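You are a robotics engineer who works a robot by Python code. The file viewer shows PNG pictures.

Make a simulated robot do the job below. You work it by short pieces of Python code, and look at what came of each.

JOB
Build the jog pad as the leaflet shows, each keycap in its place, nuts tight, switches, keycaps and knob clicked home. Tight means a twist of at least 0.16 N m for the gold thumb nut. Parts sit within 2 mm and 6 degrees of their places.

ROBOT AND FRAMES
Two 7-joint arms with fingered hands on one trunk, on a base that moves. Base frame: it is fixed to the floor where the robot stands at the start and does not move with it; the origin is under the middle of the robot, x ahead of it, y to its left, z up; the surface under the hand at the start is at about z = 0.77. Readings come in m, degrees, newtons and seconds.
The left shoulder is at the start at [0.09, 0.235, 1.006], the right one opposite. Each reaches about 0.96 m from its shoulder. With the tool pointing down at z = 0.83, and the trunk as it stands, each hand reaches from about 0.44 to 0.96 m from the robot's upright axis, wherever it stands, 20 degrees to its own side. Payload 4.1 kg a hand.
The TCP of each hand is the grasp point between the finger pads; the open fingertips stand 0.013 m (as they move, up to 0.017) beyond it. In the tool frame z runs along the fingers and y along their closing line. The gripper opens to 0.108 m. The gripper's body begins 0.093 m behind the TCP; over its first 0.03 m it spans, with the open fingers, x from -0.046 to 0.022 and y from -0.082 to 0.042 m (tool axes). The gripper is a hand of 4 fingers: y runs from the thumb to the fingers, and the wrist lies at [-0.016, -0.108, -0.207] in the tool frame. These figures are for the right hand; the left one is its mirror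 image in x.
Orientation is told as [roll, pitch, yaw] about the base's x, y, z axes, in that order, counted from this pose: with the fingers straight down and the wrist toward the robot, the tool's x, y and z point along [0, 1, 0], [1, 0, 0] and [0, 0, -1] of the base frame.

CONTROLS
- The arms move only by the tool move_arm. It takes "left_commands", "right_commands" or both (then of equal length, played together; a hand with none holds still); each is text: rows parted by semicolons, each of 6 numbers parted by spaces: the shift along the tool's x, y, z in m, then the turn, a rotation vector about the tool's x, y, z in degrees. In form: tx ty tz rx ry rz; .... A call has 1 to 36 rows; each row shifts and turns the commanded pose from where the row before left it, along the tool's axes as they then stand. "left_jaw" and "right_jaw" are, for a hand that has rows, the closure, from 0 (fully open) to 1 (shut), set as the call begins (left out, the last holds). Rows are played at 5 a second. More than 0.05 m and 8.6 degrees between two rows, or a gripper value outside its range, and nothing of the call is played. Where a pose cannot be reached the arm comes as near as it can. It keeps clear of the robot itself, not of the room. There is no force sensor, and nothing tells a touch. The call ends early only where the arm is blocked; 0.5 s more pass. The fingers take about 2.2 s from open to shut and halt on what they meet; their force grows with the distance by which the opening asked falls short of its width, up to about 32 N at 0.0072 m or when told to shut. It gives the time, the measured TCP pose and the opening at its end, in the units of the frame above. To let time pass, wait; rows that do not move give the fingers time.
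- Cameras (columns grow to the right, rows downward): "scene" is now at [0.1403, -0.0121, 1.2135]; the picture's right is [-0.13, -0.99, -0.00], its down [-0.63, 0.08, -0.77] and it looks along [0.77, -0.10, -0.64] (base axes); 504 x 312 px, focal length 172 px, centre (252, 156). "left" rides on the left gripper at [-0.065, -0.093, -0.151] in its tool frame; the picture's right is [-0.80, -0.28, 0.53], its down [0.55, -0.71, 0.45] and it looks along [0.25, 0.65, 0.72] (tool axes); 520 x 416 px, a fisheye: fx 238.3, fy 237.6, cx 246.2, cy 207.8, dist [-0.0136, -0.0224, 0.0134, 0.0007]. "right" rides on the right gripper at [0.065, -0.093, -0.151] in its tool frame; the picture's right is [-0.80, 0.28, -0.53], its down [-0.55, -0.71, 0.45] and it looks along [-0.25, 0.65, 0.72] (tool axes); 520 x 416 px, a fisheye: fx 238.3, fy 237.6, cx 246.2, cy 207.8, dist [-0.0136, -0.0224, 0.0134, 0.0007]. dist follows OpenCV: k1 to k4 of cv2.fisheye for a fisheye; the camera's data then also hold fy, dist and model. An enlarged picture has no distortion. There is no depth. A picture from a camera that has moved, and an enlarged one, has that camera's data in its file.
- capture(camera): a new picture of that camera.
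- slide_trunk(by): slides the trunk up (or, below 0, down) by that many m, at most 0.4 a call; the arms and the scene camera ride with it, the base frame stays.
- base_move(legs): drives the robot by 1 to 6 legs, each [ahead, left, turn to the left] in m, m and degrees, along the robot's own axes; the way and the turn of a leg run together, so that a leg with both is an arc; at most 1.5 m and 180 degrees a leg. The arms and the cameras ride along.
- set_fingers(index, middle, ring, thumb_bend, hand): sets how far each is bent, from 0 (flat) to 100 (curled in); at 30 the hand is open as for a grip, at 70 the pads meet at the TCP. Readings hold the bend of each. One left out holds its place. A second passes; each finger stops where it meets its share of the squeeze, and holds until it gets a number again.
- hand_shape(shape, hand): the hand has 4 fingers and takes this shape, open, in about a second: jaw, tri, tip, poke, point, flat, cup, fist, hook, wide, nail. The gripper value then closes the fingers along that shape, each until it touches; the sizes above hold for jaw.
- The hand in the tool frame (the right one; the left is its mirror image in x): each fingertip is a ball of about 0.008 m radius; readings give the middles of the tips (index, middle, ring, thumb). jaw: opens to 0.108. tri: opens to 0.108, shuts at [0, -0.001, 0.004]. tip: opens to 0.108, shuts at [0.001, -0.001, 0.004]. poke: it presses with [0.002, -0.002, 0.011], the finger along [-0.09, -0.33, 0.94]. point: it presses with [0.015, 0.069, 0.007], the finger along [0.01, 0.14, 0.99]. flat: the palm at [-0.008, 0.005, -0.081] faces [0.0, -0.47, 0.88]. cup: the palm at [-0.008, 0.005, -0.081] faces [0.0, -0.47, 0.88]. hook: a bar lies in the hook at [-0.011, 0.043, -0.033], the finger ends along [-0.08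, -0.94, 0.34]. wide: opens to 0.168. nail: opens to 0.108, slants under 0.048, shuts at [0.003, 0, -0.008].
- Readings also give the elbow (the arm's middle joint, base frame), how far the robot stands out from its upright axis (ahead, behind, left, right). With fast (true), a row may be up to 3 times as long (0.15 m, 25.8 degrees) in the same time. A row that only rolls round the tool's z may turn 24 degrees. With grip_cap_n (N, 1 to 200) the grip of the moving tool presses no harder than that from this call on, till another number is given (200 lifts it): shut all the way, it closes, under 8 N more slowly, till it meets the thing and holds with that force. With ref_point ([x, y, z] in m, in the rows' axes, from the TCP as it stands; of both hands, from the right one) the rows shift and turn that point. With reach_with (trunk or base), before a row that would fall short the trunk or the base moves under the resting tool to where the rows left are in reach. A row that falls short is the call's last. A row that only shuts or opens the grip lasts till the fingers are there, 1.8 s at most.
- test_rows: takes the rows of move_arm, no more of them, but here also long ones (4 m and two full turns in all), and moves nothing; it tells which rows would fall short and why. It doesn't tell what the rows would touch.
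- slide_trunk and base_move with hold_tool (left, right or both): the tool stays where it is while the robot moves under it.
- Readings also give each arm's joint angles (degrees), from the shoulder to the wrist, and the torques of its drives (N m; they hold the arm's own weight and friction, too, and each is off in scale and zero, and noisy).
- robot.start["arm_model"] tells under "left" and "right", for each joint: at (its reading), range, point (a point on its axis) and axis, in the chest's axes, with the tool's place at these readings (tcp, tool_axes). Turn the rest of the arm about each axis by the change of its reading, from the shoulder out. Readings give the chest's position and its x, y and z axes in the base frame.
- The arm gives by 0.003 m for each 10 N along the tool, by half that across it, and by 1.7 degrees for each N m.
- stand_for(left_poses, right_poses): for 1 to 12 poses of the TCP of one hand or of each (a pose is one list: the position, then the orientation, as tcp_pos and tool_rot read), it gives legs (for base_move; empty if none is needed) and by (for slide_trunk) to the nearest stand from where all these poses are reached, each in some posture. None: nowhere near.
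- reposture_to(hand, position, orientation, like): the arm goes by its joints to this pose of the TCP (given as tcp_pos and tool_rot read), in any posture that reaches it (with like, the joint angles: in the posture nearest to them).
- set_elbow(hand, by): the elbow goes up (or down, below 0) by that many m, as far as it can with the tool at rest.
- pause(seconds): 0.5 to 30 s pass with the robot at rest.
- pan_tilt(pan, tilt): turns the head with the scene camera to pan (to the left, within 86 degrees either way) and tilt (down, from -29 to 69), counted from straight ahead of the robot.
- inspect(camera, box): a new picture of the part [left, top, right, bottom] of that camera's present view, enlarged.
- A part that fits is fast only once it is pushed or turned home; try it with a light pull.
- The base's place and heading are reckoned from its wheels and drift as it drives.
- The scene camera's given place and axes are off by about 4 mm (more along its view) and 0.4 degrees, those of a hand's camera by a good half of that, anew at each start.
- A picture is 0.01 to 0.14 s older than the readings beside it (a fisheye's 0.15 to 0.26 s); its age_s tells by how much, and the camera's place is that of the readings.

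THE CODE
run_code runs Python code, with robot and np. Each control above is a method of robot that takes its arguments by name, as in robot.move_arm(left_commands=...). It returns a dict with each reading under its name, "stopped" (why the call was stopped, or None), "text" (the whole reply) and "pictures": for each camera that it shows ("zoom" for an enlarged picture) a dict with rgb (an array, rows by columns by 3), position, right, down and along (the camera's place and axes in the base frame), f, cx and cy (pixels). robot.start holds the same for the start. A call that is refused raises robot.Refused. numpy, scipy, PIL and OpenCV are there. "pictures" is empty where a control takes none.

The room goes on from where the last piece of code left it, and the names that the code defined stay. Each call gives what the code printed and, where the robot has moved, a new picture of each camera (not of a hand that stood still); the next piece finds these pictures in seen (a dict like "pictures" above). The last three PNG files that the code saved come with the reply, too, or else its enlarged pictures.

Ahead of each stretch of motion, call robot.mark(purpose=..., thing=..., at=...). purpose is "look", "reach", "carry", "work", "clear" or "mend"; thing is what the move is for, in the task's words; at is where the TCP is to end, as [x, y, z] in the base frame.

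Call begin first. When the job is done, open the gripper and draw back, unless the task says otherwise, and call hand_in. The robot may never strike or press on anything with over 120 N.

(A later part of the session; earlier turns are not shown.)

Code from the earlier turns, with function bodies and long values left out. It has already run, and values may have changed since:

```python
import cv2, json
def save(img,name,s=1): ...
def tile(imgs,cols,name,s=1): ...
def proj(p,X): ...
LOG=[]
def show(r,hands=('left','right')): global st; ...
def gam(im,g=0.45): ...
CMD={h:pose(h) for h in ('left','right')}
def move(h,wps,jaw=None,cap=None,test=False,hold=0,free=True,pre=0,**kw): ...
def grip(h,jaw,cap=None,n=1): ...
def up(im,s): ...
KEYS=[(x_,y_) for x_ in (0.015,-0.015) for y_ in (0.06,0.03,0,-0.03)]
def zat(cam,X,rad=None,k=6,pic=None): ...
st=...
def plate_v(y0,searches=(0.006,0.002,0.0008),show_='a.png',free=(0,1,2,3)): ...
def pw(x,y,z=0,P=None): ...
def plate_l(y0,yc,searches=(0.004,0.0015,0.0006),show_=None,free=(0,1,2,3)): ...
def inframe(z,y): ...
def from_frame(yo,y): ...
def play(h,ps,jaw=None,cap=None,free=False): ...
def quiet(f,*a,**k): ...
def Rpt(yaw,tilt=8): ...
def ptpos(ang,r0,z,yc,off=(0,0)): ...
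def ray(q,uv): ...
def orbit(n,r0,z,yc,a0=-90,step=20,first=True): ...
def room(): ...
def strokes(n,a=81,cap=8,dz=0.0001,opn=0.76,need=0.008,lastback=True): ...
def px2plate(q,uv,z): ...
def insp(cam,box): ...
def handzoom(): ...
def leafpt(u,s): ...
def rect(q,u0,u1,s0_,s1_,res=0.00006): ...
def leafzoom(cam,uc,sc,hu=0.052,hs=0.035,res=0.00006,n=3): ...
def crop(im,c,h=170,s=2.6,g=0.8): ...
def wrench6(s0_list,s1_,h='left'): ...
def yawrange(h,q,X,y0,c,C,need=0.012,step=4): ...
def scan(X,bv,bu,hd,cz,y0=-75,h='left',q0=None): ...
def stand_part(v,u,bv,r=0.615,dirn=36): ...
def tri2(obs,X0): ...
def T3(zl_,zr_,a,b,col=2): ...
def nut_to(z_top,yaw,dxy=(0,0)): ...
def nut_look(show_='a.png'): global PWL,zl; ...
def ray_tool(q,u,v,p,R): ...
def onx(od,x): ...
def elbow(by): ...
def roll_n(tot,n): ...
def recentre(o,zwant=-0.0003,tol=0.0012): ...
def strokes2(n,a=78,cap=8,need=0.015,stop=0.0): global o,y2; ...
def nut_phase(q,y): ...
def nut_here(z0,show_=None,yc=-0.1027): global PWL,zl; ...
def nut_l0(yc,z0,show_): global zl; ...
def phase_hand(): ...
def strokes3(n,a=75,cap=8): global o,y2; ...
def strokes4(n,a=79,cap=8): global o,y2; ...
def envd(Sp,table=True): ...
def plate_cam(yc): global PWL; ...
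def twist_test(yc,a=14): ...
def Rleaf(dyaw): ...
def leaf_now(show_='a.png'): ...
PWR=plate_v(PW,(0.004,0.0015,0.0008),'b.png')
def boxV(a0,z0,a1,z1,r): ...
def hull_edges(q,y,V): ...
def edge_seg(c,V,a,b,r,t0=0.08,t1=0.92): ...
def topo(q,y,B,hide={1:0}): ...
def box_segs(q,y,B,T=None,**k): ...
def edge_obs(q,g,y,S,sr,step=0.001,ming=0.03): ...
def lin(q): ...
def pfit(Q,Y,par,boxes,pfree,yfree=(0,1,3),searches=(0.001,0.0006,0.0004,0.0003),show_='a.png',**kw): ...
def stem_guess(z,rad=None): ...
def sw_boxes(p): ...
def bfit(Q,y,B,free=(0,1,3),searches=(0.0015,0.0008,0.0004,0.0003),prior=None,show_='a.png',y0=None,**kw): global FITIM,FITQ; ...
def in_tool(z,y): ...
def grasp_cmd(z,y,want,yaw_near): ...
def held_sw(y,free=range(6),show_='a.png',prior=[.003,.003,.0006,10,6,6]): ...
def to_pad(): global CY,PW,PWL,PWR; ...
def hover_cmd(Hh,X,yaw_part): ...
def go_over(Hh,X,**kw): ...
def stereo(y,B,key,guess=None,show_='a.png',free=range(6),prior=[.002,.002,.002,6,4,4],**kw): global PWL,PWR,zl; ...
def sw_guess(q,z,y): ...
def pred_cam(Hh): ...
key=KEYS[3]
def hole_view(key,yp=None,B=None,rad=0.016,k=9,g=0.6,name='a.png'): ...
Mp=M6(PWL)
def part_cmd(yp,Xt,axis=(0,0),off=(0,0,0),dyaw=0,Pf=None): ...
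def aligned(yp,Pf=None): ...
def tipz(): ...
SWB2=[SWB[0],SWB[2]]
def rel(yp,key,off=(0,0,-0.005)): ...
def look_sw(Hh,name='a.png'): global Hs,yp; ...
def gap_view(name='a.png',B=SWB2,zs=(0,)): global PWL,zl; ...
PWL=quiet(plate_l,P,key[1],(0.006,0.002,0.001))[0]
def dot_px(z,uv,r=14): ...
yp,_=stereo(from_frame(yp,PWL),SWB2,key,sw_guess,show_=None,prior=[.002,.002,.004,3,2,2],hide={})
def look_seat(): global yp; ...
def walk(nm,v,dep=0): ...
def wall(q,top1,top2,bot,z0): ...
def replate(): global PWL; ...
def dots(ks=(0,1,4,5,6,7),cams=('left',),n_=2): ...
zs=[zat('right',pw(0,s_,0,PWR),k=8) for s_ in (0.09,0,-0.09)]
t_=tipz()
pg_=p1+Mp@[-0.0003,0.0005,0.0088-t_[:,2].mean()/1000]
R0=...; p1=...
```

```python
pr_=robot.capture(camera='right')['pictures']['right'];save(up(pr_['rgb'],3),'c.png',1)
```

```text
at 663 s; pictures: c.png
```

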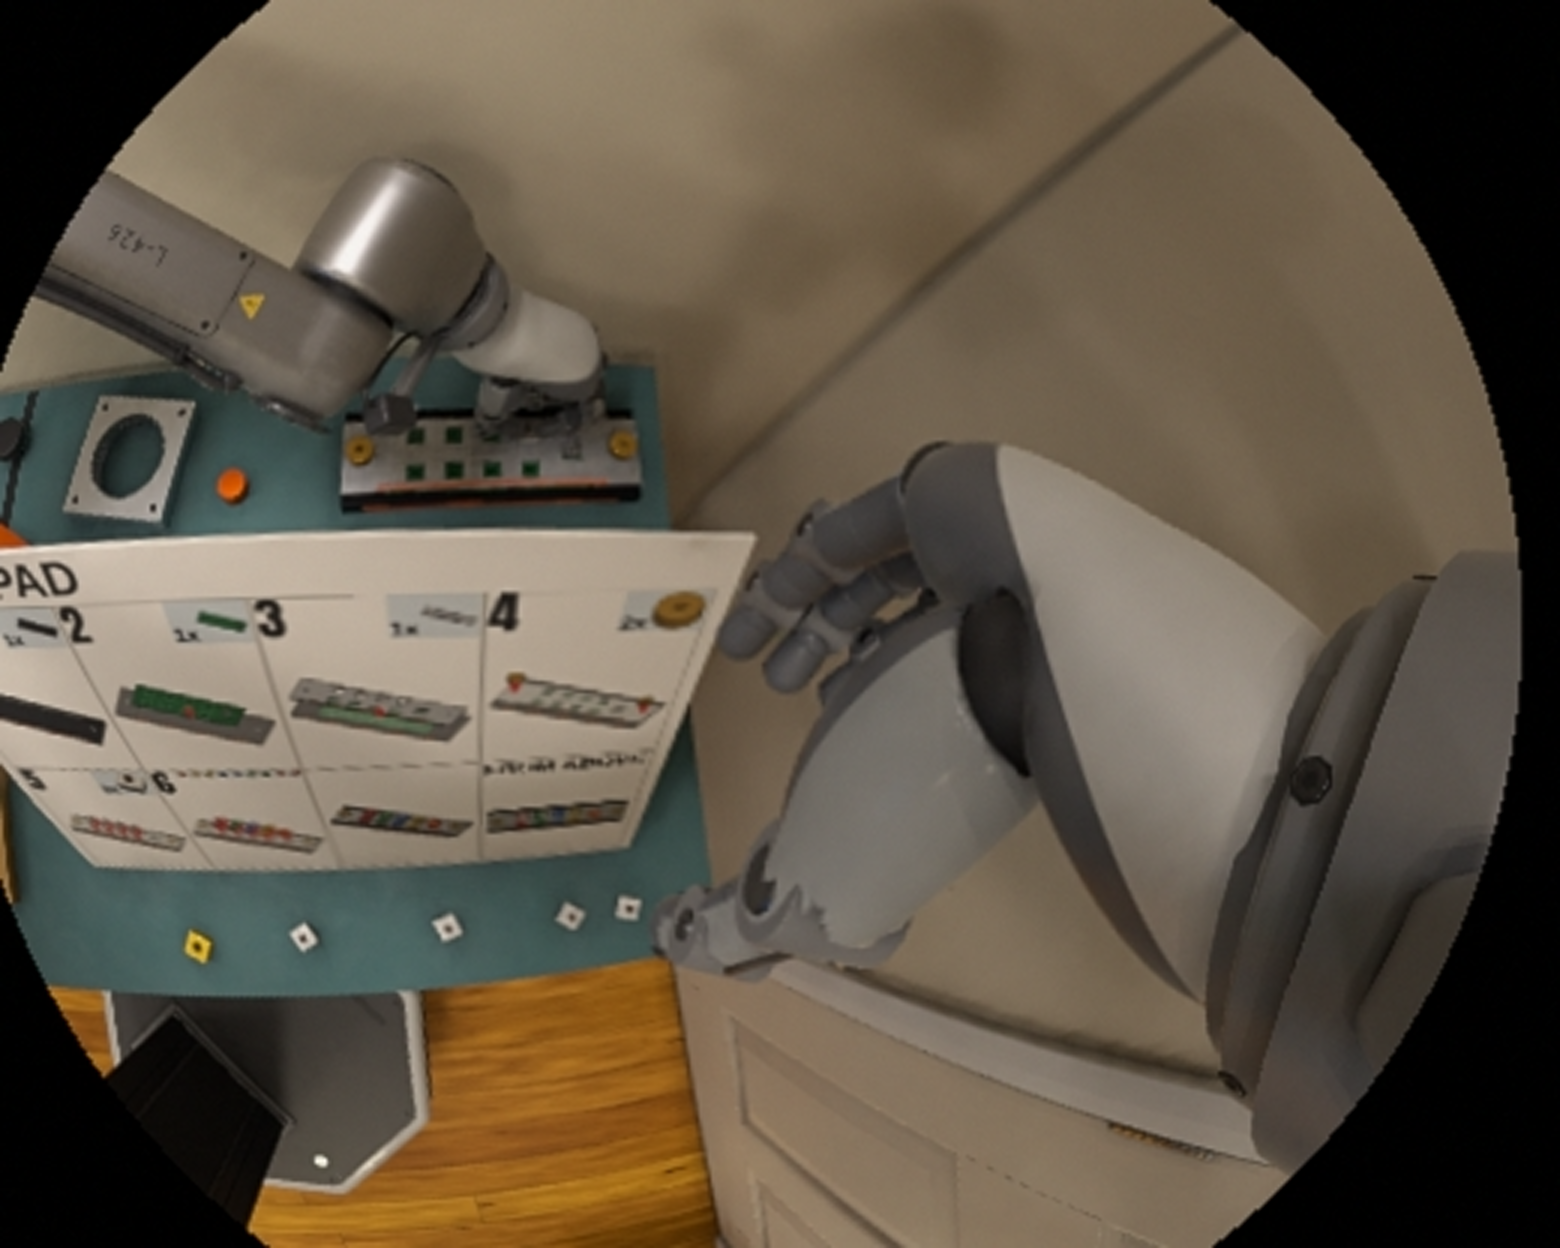

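```python
ims=[]
for cam in ('scene','right'):
    ims.append(cv2.resize(leafzoom(cam,-0.345,0.075,hu=0.06,hs=0.06,res=0.00013,n=4),(920,920)))
tile(ims,2,'a.png',1)
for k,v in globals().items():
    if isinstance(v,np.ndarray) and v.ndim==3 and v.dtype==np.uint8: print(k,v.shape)
import os;print(os.getcwd(),os.listdir('.')[:20])
```

```text
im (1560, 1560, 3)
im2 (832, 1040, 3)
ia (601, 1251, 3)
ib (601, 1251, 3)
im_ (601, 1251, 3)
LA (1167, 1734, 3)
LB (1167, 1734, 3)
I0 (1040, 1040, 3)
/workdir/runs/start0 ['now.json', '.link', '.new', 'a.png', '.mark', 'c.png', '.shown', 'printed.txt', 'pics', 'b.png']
at 663 s; pictures: a.png
```

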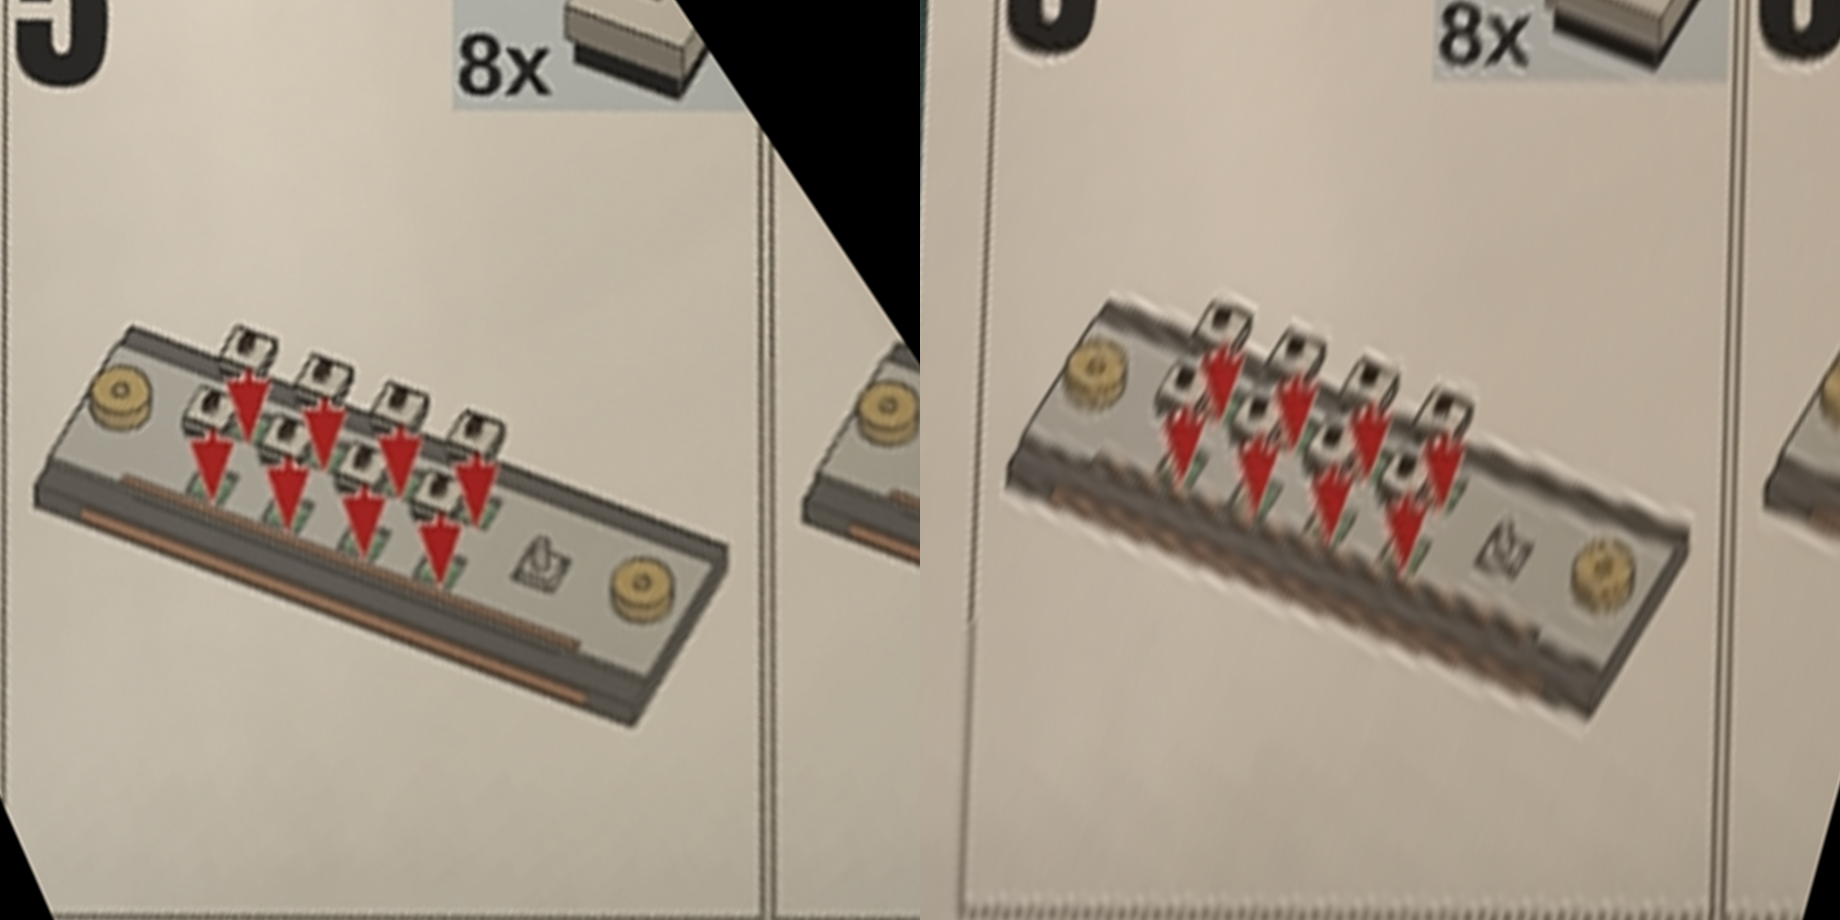

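```python
a=leafzoom('scene',-0.366,0.134,hu=0.022,hs=0.018,res=0.00005,n=6)
b=leafzoom('scene',-0.43,0.072,hu=0.05,hs=0.035,res=0.00006,n=6)
save(gam(a,0.8),'a.png',1.5);save(gam(b,0.9),'b.png',1)
```

```text
at 663 s; pictures: a.png, b.png
```

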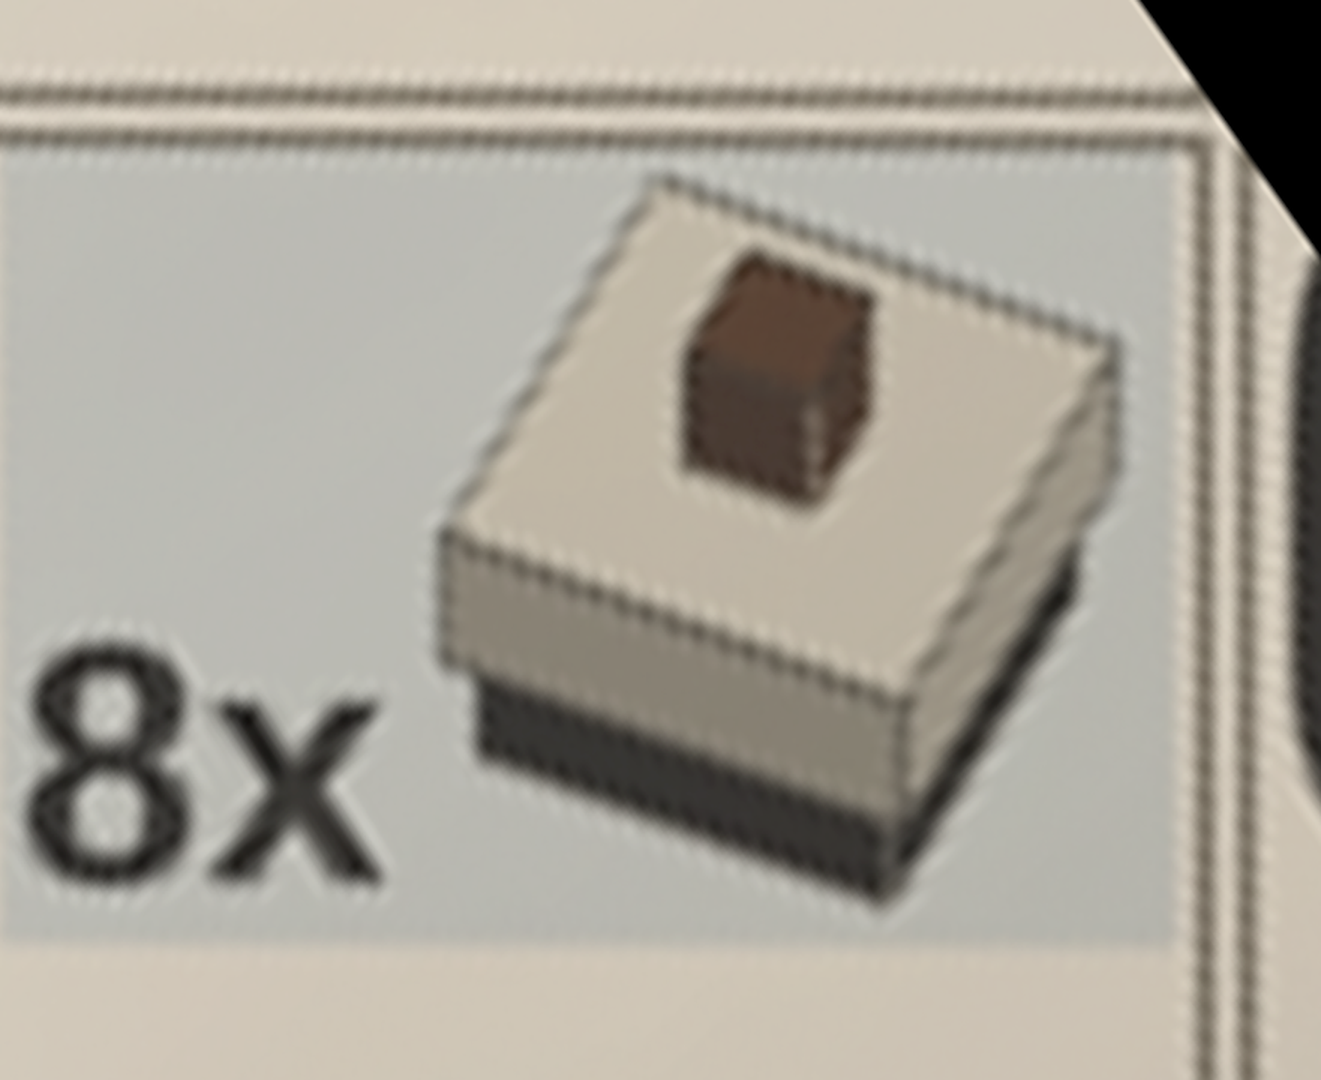

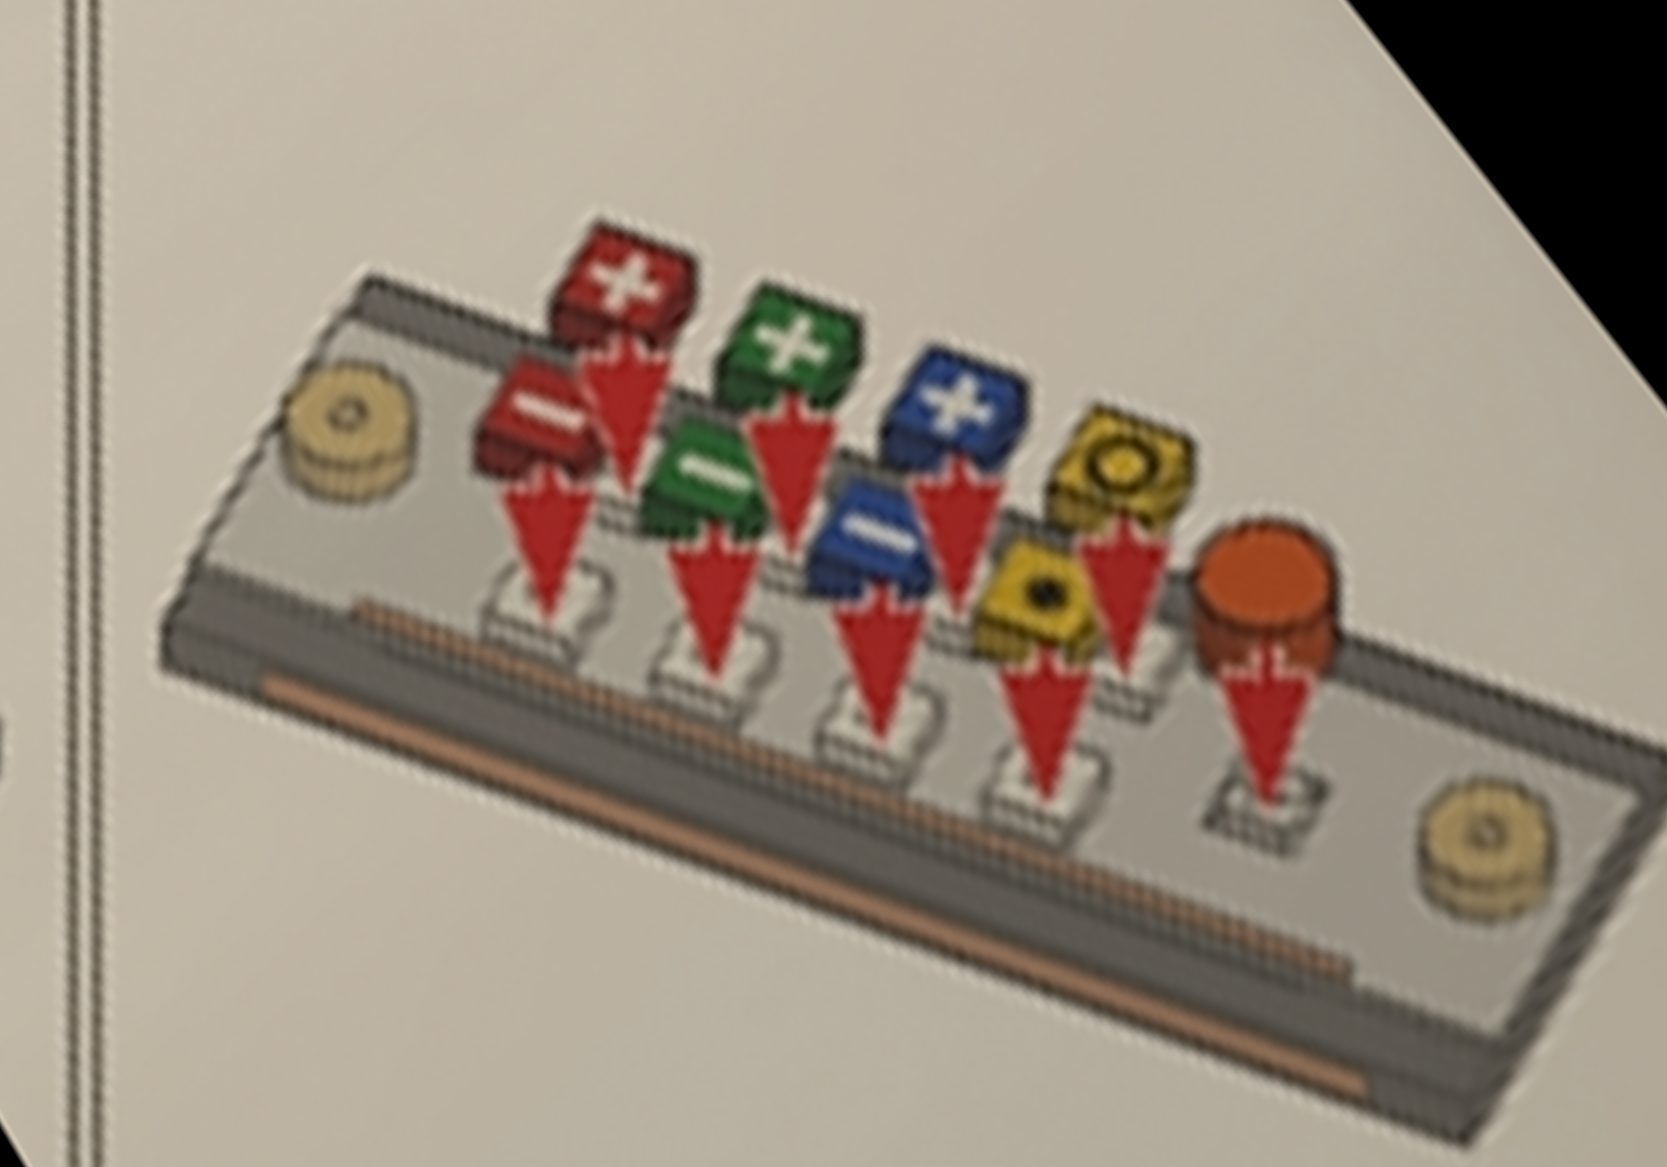

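```python
def prof(cam,P,yc,x0=-0.046,x1=-0.016,half=0.006,n_=3,k=None):
    X=pw((x0+x1)/2,yc,0,P);zs=[zat(cam,X,k=7) for _ in range(n_)];q=inframe(zs[0],P);g=np.mean([z['rgb'] for z in zs],0).astype(np.float32)
    xs=np.arange(x0,x1,0.00005);ys=np.linspace(yc-half,yc+half,41);G_=np.array([[a,b,0] for b in ys for a in xs]);uv=proj(q,G_).astype(np.float32).reshape(len(ys),len(xs),2)
    r=cv2.remap(g,uv[...,0],uv[...,1],cv2.INTER_CUBIC);return xs,r.mean(0),q['position']
P=PWL.copy();PWL=quiet(plate_l,P,0.03,(0.002,0.001,0.0005),None,range(6))[0];PWR=quiet(plate_v,PWR,(0.002,0.001,0.0005),None)[0]
PR={};rows_=[]
for yc in (-0.045,0.015,0.075,0.099):
    for cam,P in (('left',PWL),('right',PWR)):
        xs,r,c=prof(cam,P,yc);PR[cam,yc]=(xs,r,c);print(cam,yc,np.round(c,3))
        im=np.repeat(gam(np.clip(r,0,255).astype(np.uint8)[None],0.45),70,0);im=cv2.resize(im,(1800,70),interpolation=cv2.INTER_LINEAR);cv2.putText(im,'%s %.3f'%(cam,yc),(1500,20),0,0.6,(0,0,255),2)
        for m in range(-46,-16): cv2.line(im,((m+46)*60,62),((m+46)*60,70),(255,0,255) if m%5 else (0,255,255),1)
        rows_.append(im)
save(np.vstack(rows_),'a.png',1)
```

```text
left -0.045 [-0.048  0.061  0.153]
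right -0.045 [-0.237  0.054  0.503]
left 0.015 [-0.048  0.061  0.153]
right 0.015 [-0.237  0.054  0.503]
left 0.075 [-0.048  0.061  0.153]
right 0.075 [-0.237  0.054  0.503]
left 0.099 [-0.048  0.061  0.153]
right 0.099 [-0.237  0.054  0.503]
at 663 s; pictures: a.png
```

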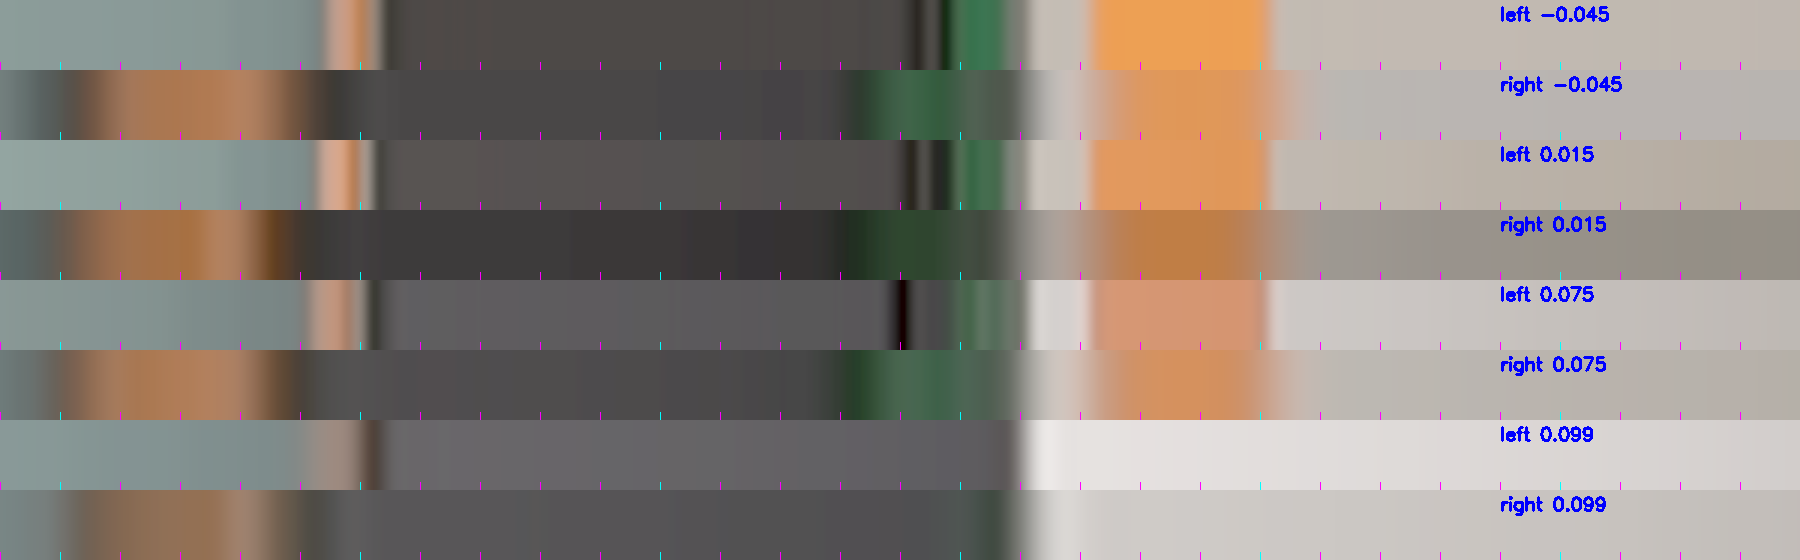

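```python
p1,R0=CMD['left']
robot.mark(purpose='mend',thing='switch',at=[float(x) for x in np.round(p1+[0,0,0.036],4)])
play('left',[(p1+[0,0,-0.0015],R0)]*2)
grip('left',0.8,4)
move('left',[(p1+[0,0,0.038],R0)],v=0.015,free=False)
show(robot.hand_shape(shape='poke',hand='left'),('left',));print(st['left_fingertips'],st['left_bend'])
look_seat()
ims=[up(gam(zat('left',pw(*key,0.02,PWL),0.06)['rgb'],0.8),2),up(gam(zat('right',pw(*key,0.02,PWR),0.06)['rgb'],0.8),2)];tile(ims,2,'a.png',0.9)
```

```text
t 663.3 stopped None base [0.2784, -0.232, -46.3] chest [0.2823, -0.2349, 1.2042]
left [0.9674, -0.5942, 0.7893] vu [ 0.4168 -0.64    0.7893] [-0.2, -0.3, -79.8] w 0.0095 q [71.0, 54.8, -101.3, 86.3, 61.5, -18.5, 36.0]
  rows 2 err mm [ 0.3 -1.2  0.3] deg [-0.33  0.14  0.03] [72.0, 97.0, 99.0, 30.0]
t 664.6 stopped None base [0.2784, -0.232, -46.3] chest [0.2826, -0.2349, 1.2041]
left [0.9676, -0.5941, 0.7888] vu [ 0.417  -0.6399  0.7888] [-0.2, -0.3, -79.8] w 0.0223 q [70.9, 54.7, -101.3, 86.2, 61.5, -18.5, 36.0]
   [70.0, 94.0, 96.0, 29.0] [[-0.0024, 0.0194, -0.0071], [0.0091, -0.0042, -0.0519], [0.0283, -0.0082, -0.0614], [-0.0009, -0.0191, -0.0089]]
t 665.9 stopped None base [0.2784, -0.232, -46.3] chest [0.2812, -0.2359, 1.2032]
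left [0.9672, -0.593, 0.8282] vu [ 0.4168 -0.6388  0.8282] [-0.1, -0.3, -79.8] w 0.0223 q [76.0, 57.6, -103.5, 90.5, 64.4, -19.8, 36.3]
  rows 5 err mm [ 0.1  0.  -0.3] deg [-0.31  0.05  0.03] [70.0, 93.0, 95.0, 29.0]
t 667.5 stopped None base [0.2784, -0.232, -46.3] chest [0.2813, -0.2359, 1.2032]
left [0.9668, -0.5931, 0.828] vu [ 0.4164 -0.6389  0.828 ] [-0.2, -0.3, -79.8] w 0.0 q [76.0, 57.6, -103.5, 90.5, 64.4, -19.8, 36.3]
[[-0.0019, 0.0044, 0.0043], [0.0103, -0.0038, -0.0482], [0.0266, -0.0067, -0.053], [-0.0056, -0.0019, -0.0415]] [68.0, 91.0, 91.0, 100.0]
684] n 279 inl 262 med 0.028 |    ] n 355 inl 350 med 0.082
bfit [  0.0153  -0.03     0.0012 -89.8521  -0.5982   0.0395] (134, 126, 0.028)
  rel key mm [ 0.25 -0.03  1.19] yaw 0.1 axis [-0.   0.6] | in tool [-1.   0.4 40. ] | mono [ 0.29 -0.07  1.09]
  tips [[15.0, -34.1, 36.9], [11.7, -27.9, 82.7]] F [0.4 1.5 1.5]
at 668 s; pictures: scene, left, a.png
```

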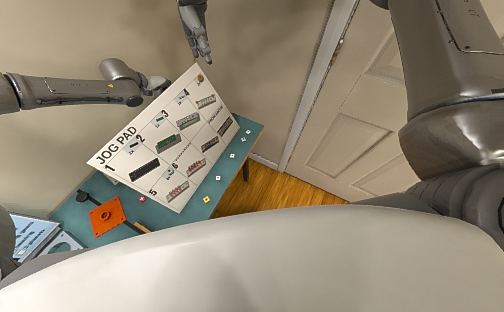

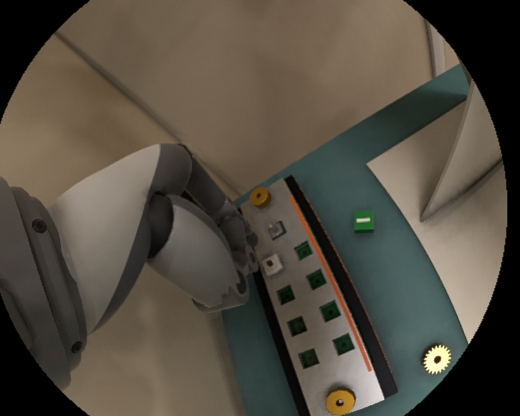

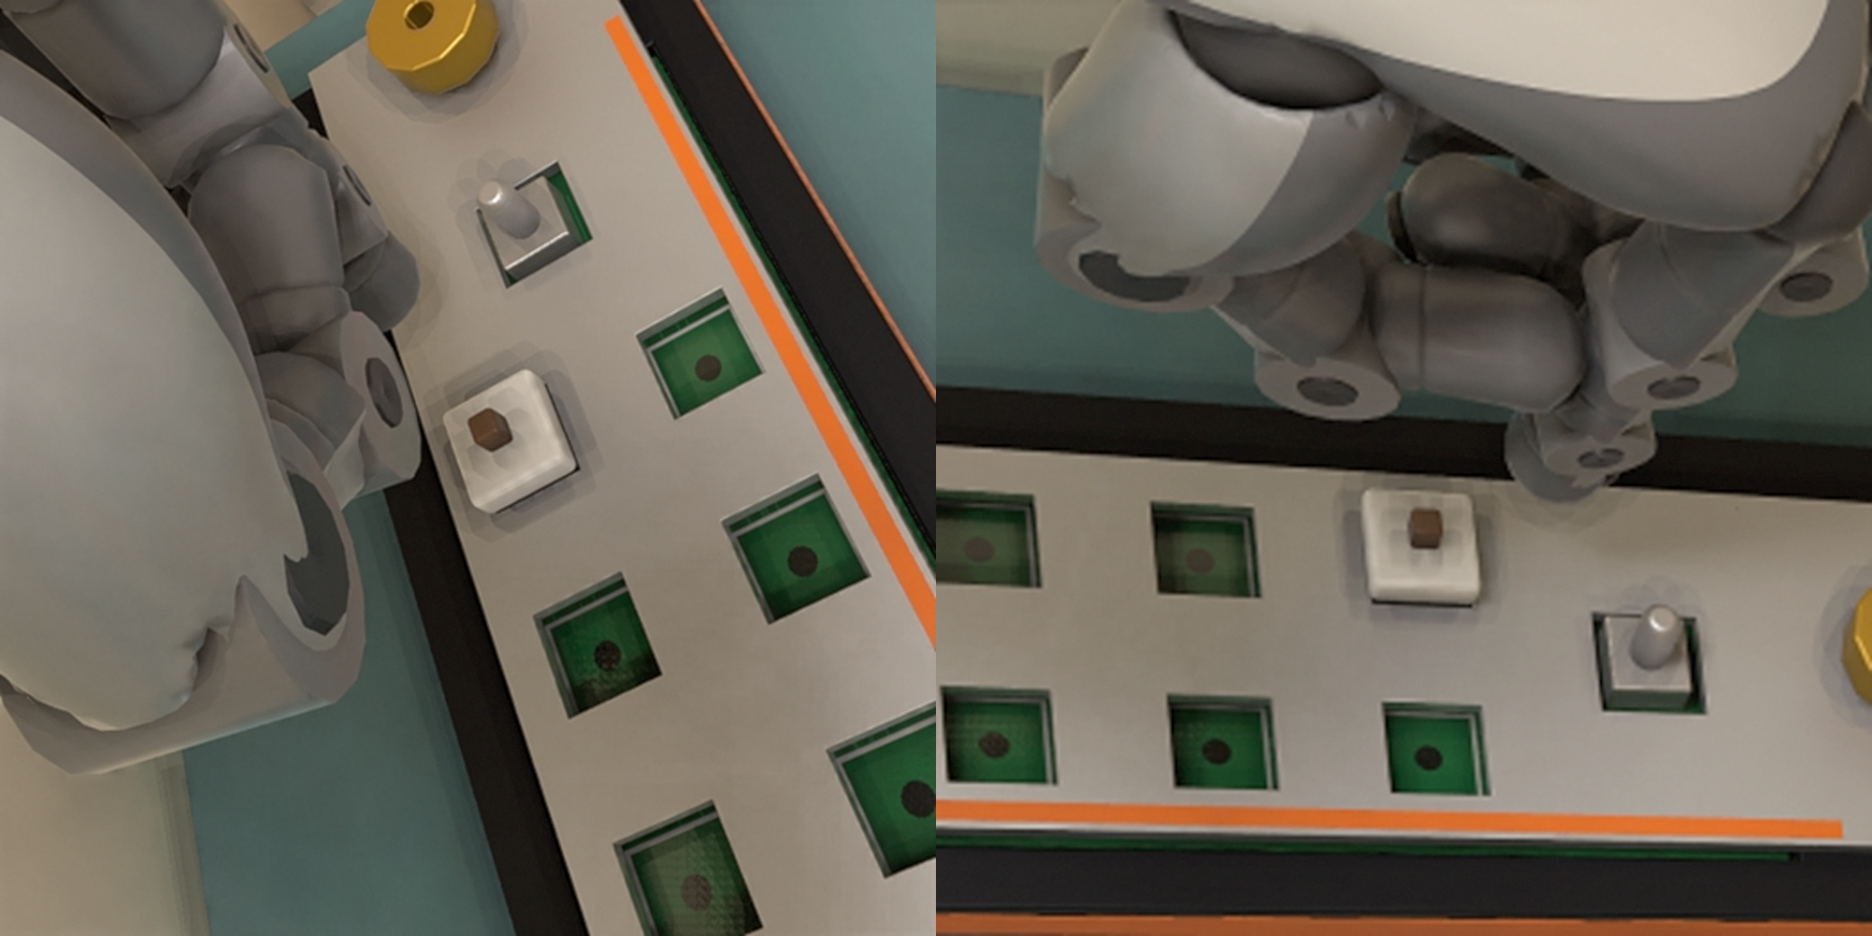

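```python
p1,R0=CMD['left'];t_=tipz()[0]/1000
p0=p1+Mp@[key[0]-t_[0],key[1]-0.0012-t_[1],0.0205-t_[2]]
robot.mark(purpose='work',thing='switch',at=[float(x) for x in np.round(p0+[0,0,-0.002],4)])
move('left',[(p0+[0,0,0.006],R0),(p0+[0,0,0.001],R0)],v=0.006,free=False,hold=1,blend=0.003,cap=200);REF=[LOG[-1]]
def look_h():
    global yp
    replate();yp,H_=stereo(from_frame(np.array([*key,0.001,-90,0,0]),PWL),SWB2,key,None,show_=None,prior=[.001,.001,.002,2,2,2],hide={});print('  tips',tipz()[0].tolist(),'F',np.round(wrench6(REF,st)[0][:3],1))
look_h();hole_view(key,yp,SWB2,name='c.png')
play('left',[(p0+[0,0,-z_],R0) for z_ in (0,0.001,0.002,0.002)]);look_h();hole_view(key,yp,SWB2,name='b.png')
play('left',[(p0+[0,0,-z_],R0) for z_ in (0.003,0.005,0.005)]);look_h();hole_view(key,yp,SWB2,name='a.png')
```

```text
t 668.9 stopped None base [0.2784, -0.232, -46.3] chest [0.2813, -0.236, 1.2032]
left [0.9671, -0.5915, 0.8136] vu [ 0.4168 -0.6373  0.8136] [-0.1, -0.3, -79.8] w 0.0 q [74.1, 56.9, -102.9, 89.4, 62.8, -19.1, 36.7]
  rows 6 err mm [ 0.2 -1.3  0.5] deg [-0.31  0.05  0.03] [71.0, 93.0, 95.0, 100.0]
237] n 272 inl 258 med 0.031 |    ] n 354 inl 345 med 0.079
bfit [  0.0152  -0.03     0.0012 -89.8856  -0.8771  -0.9661] (90, 74, 0.025)
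  rel key mm [ 0.2  -0.03  1.15] yaw 0.1 axis [1.  0.9] | in tool [-1.3  2.5 25.5] | mono [ 0.25 -0.1   0.98]
  tips [14.6, -28.5, 23.8] F [0. 0. 0.]
t 670.0 stopped None base [0.2784, -0.232, -46.3] chest [0.2811, -0.2358, 1.2032]
left [0.9666, -0.5916, 0.8109] vu [ 0.4163 -0.6374  0.8109] [-0.2, -0.3, -79.8] w 0.0 q [73.6, 56.8, -102.7, 89.2, 62.2, -19.1, 36.9]
  rows 4 err mm [-0.3 -1.4  0.8] deg [-0.33  0.14  0.03] [71.0, 93.0, 95.0, 100.0]
877] n 269 inl 255 med 0.026 |    ] n 359 inl 339 med 0.084
bfit [  0.0136  -0.0272   0.0055 -88.1073   5.0856   4.4875] (65, 44, 0.027)
  rel key mm [-1.44  2.84  5.48] yaw 1.9 axis [-4.3 -5.2] | in tool [-2.7  0.3 18.1] | mono [-1.28  2.5   4.94]
  tips [13.8, -25.9, 20.4] F [0.6 0.9 2.9]
t 671.0 stopped None base [0.2784, -0.232, -46.3] chest [0.2808, -0.2357, 1.2032]
left [0.9659, -0.5926, 0.81] vu [ 0.4155 -0.6383  0.81  ] [-0.1, -0.5, -79.8] w 0.0 q [73.5, 56.5, -102.6, 88.8, 62.3, -18.9, 36.8]
  rows 3 err mm [-1.  -2.4  2.9] deg [-0.51  0.01  0.03] [71.0, 93.0, 95.0, 100.0]
028] n 269 inl 255 med 0.027 |    ] n 359 inl 336 med 0.083
bfit [  0.0138  -0.0272   0.0049 -87.7796   6.4532   2.7336] (63, 41, 0.028)
  rel key mm [-1.24  2.77  4.95] yaw 2.2 axis [-2.5 -6.5] | in tool [-3.  -0.9 17.5] | mono [-1.11  2.49  4.5 ]
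  tips [14.3, -27.2, 19.3] F [-0.5  0.1  5.9]
at 671 s; pictures: scene, left, c.png, b.png, a.png
```

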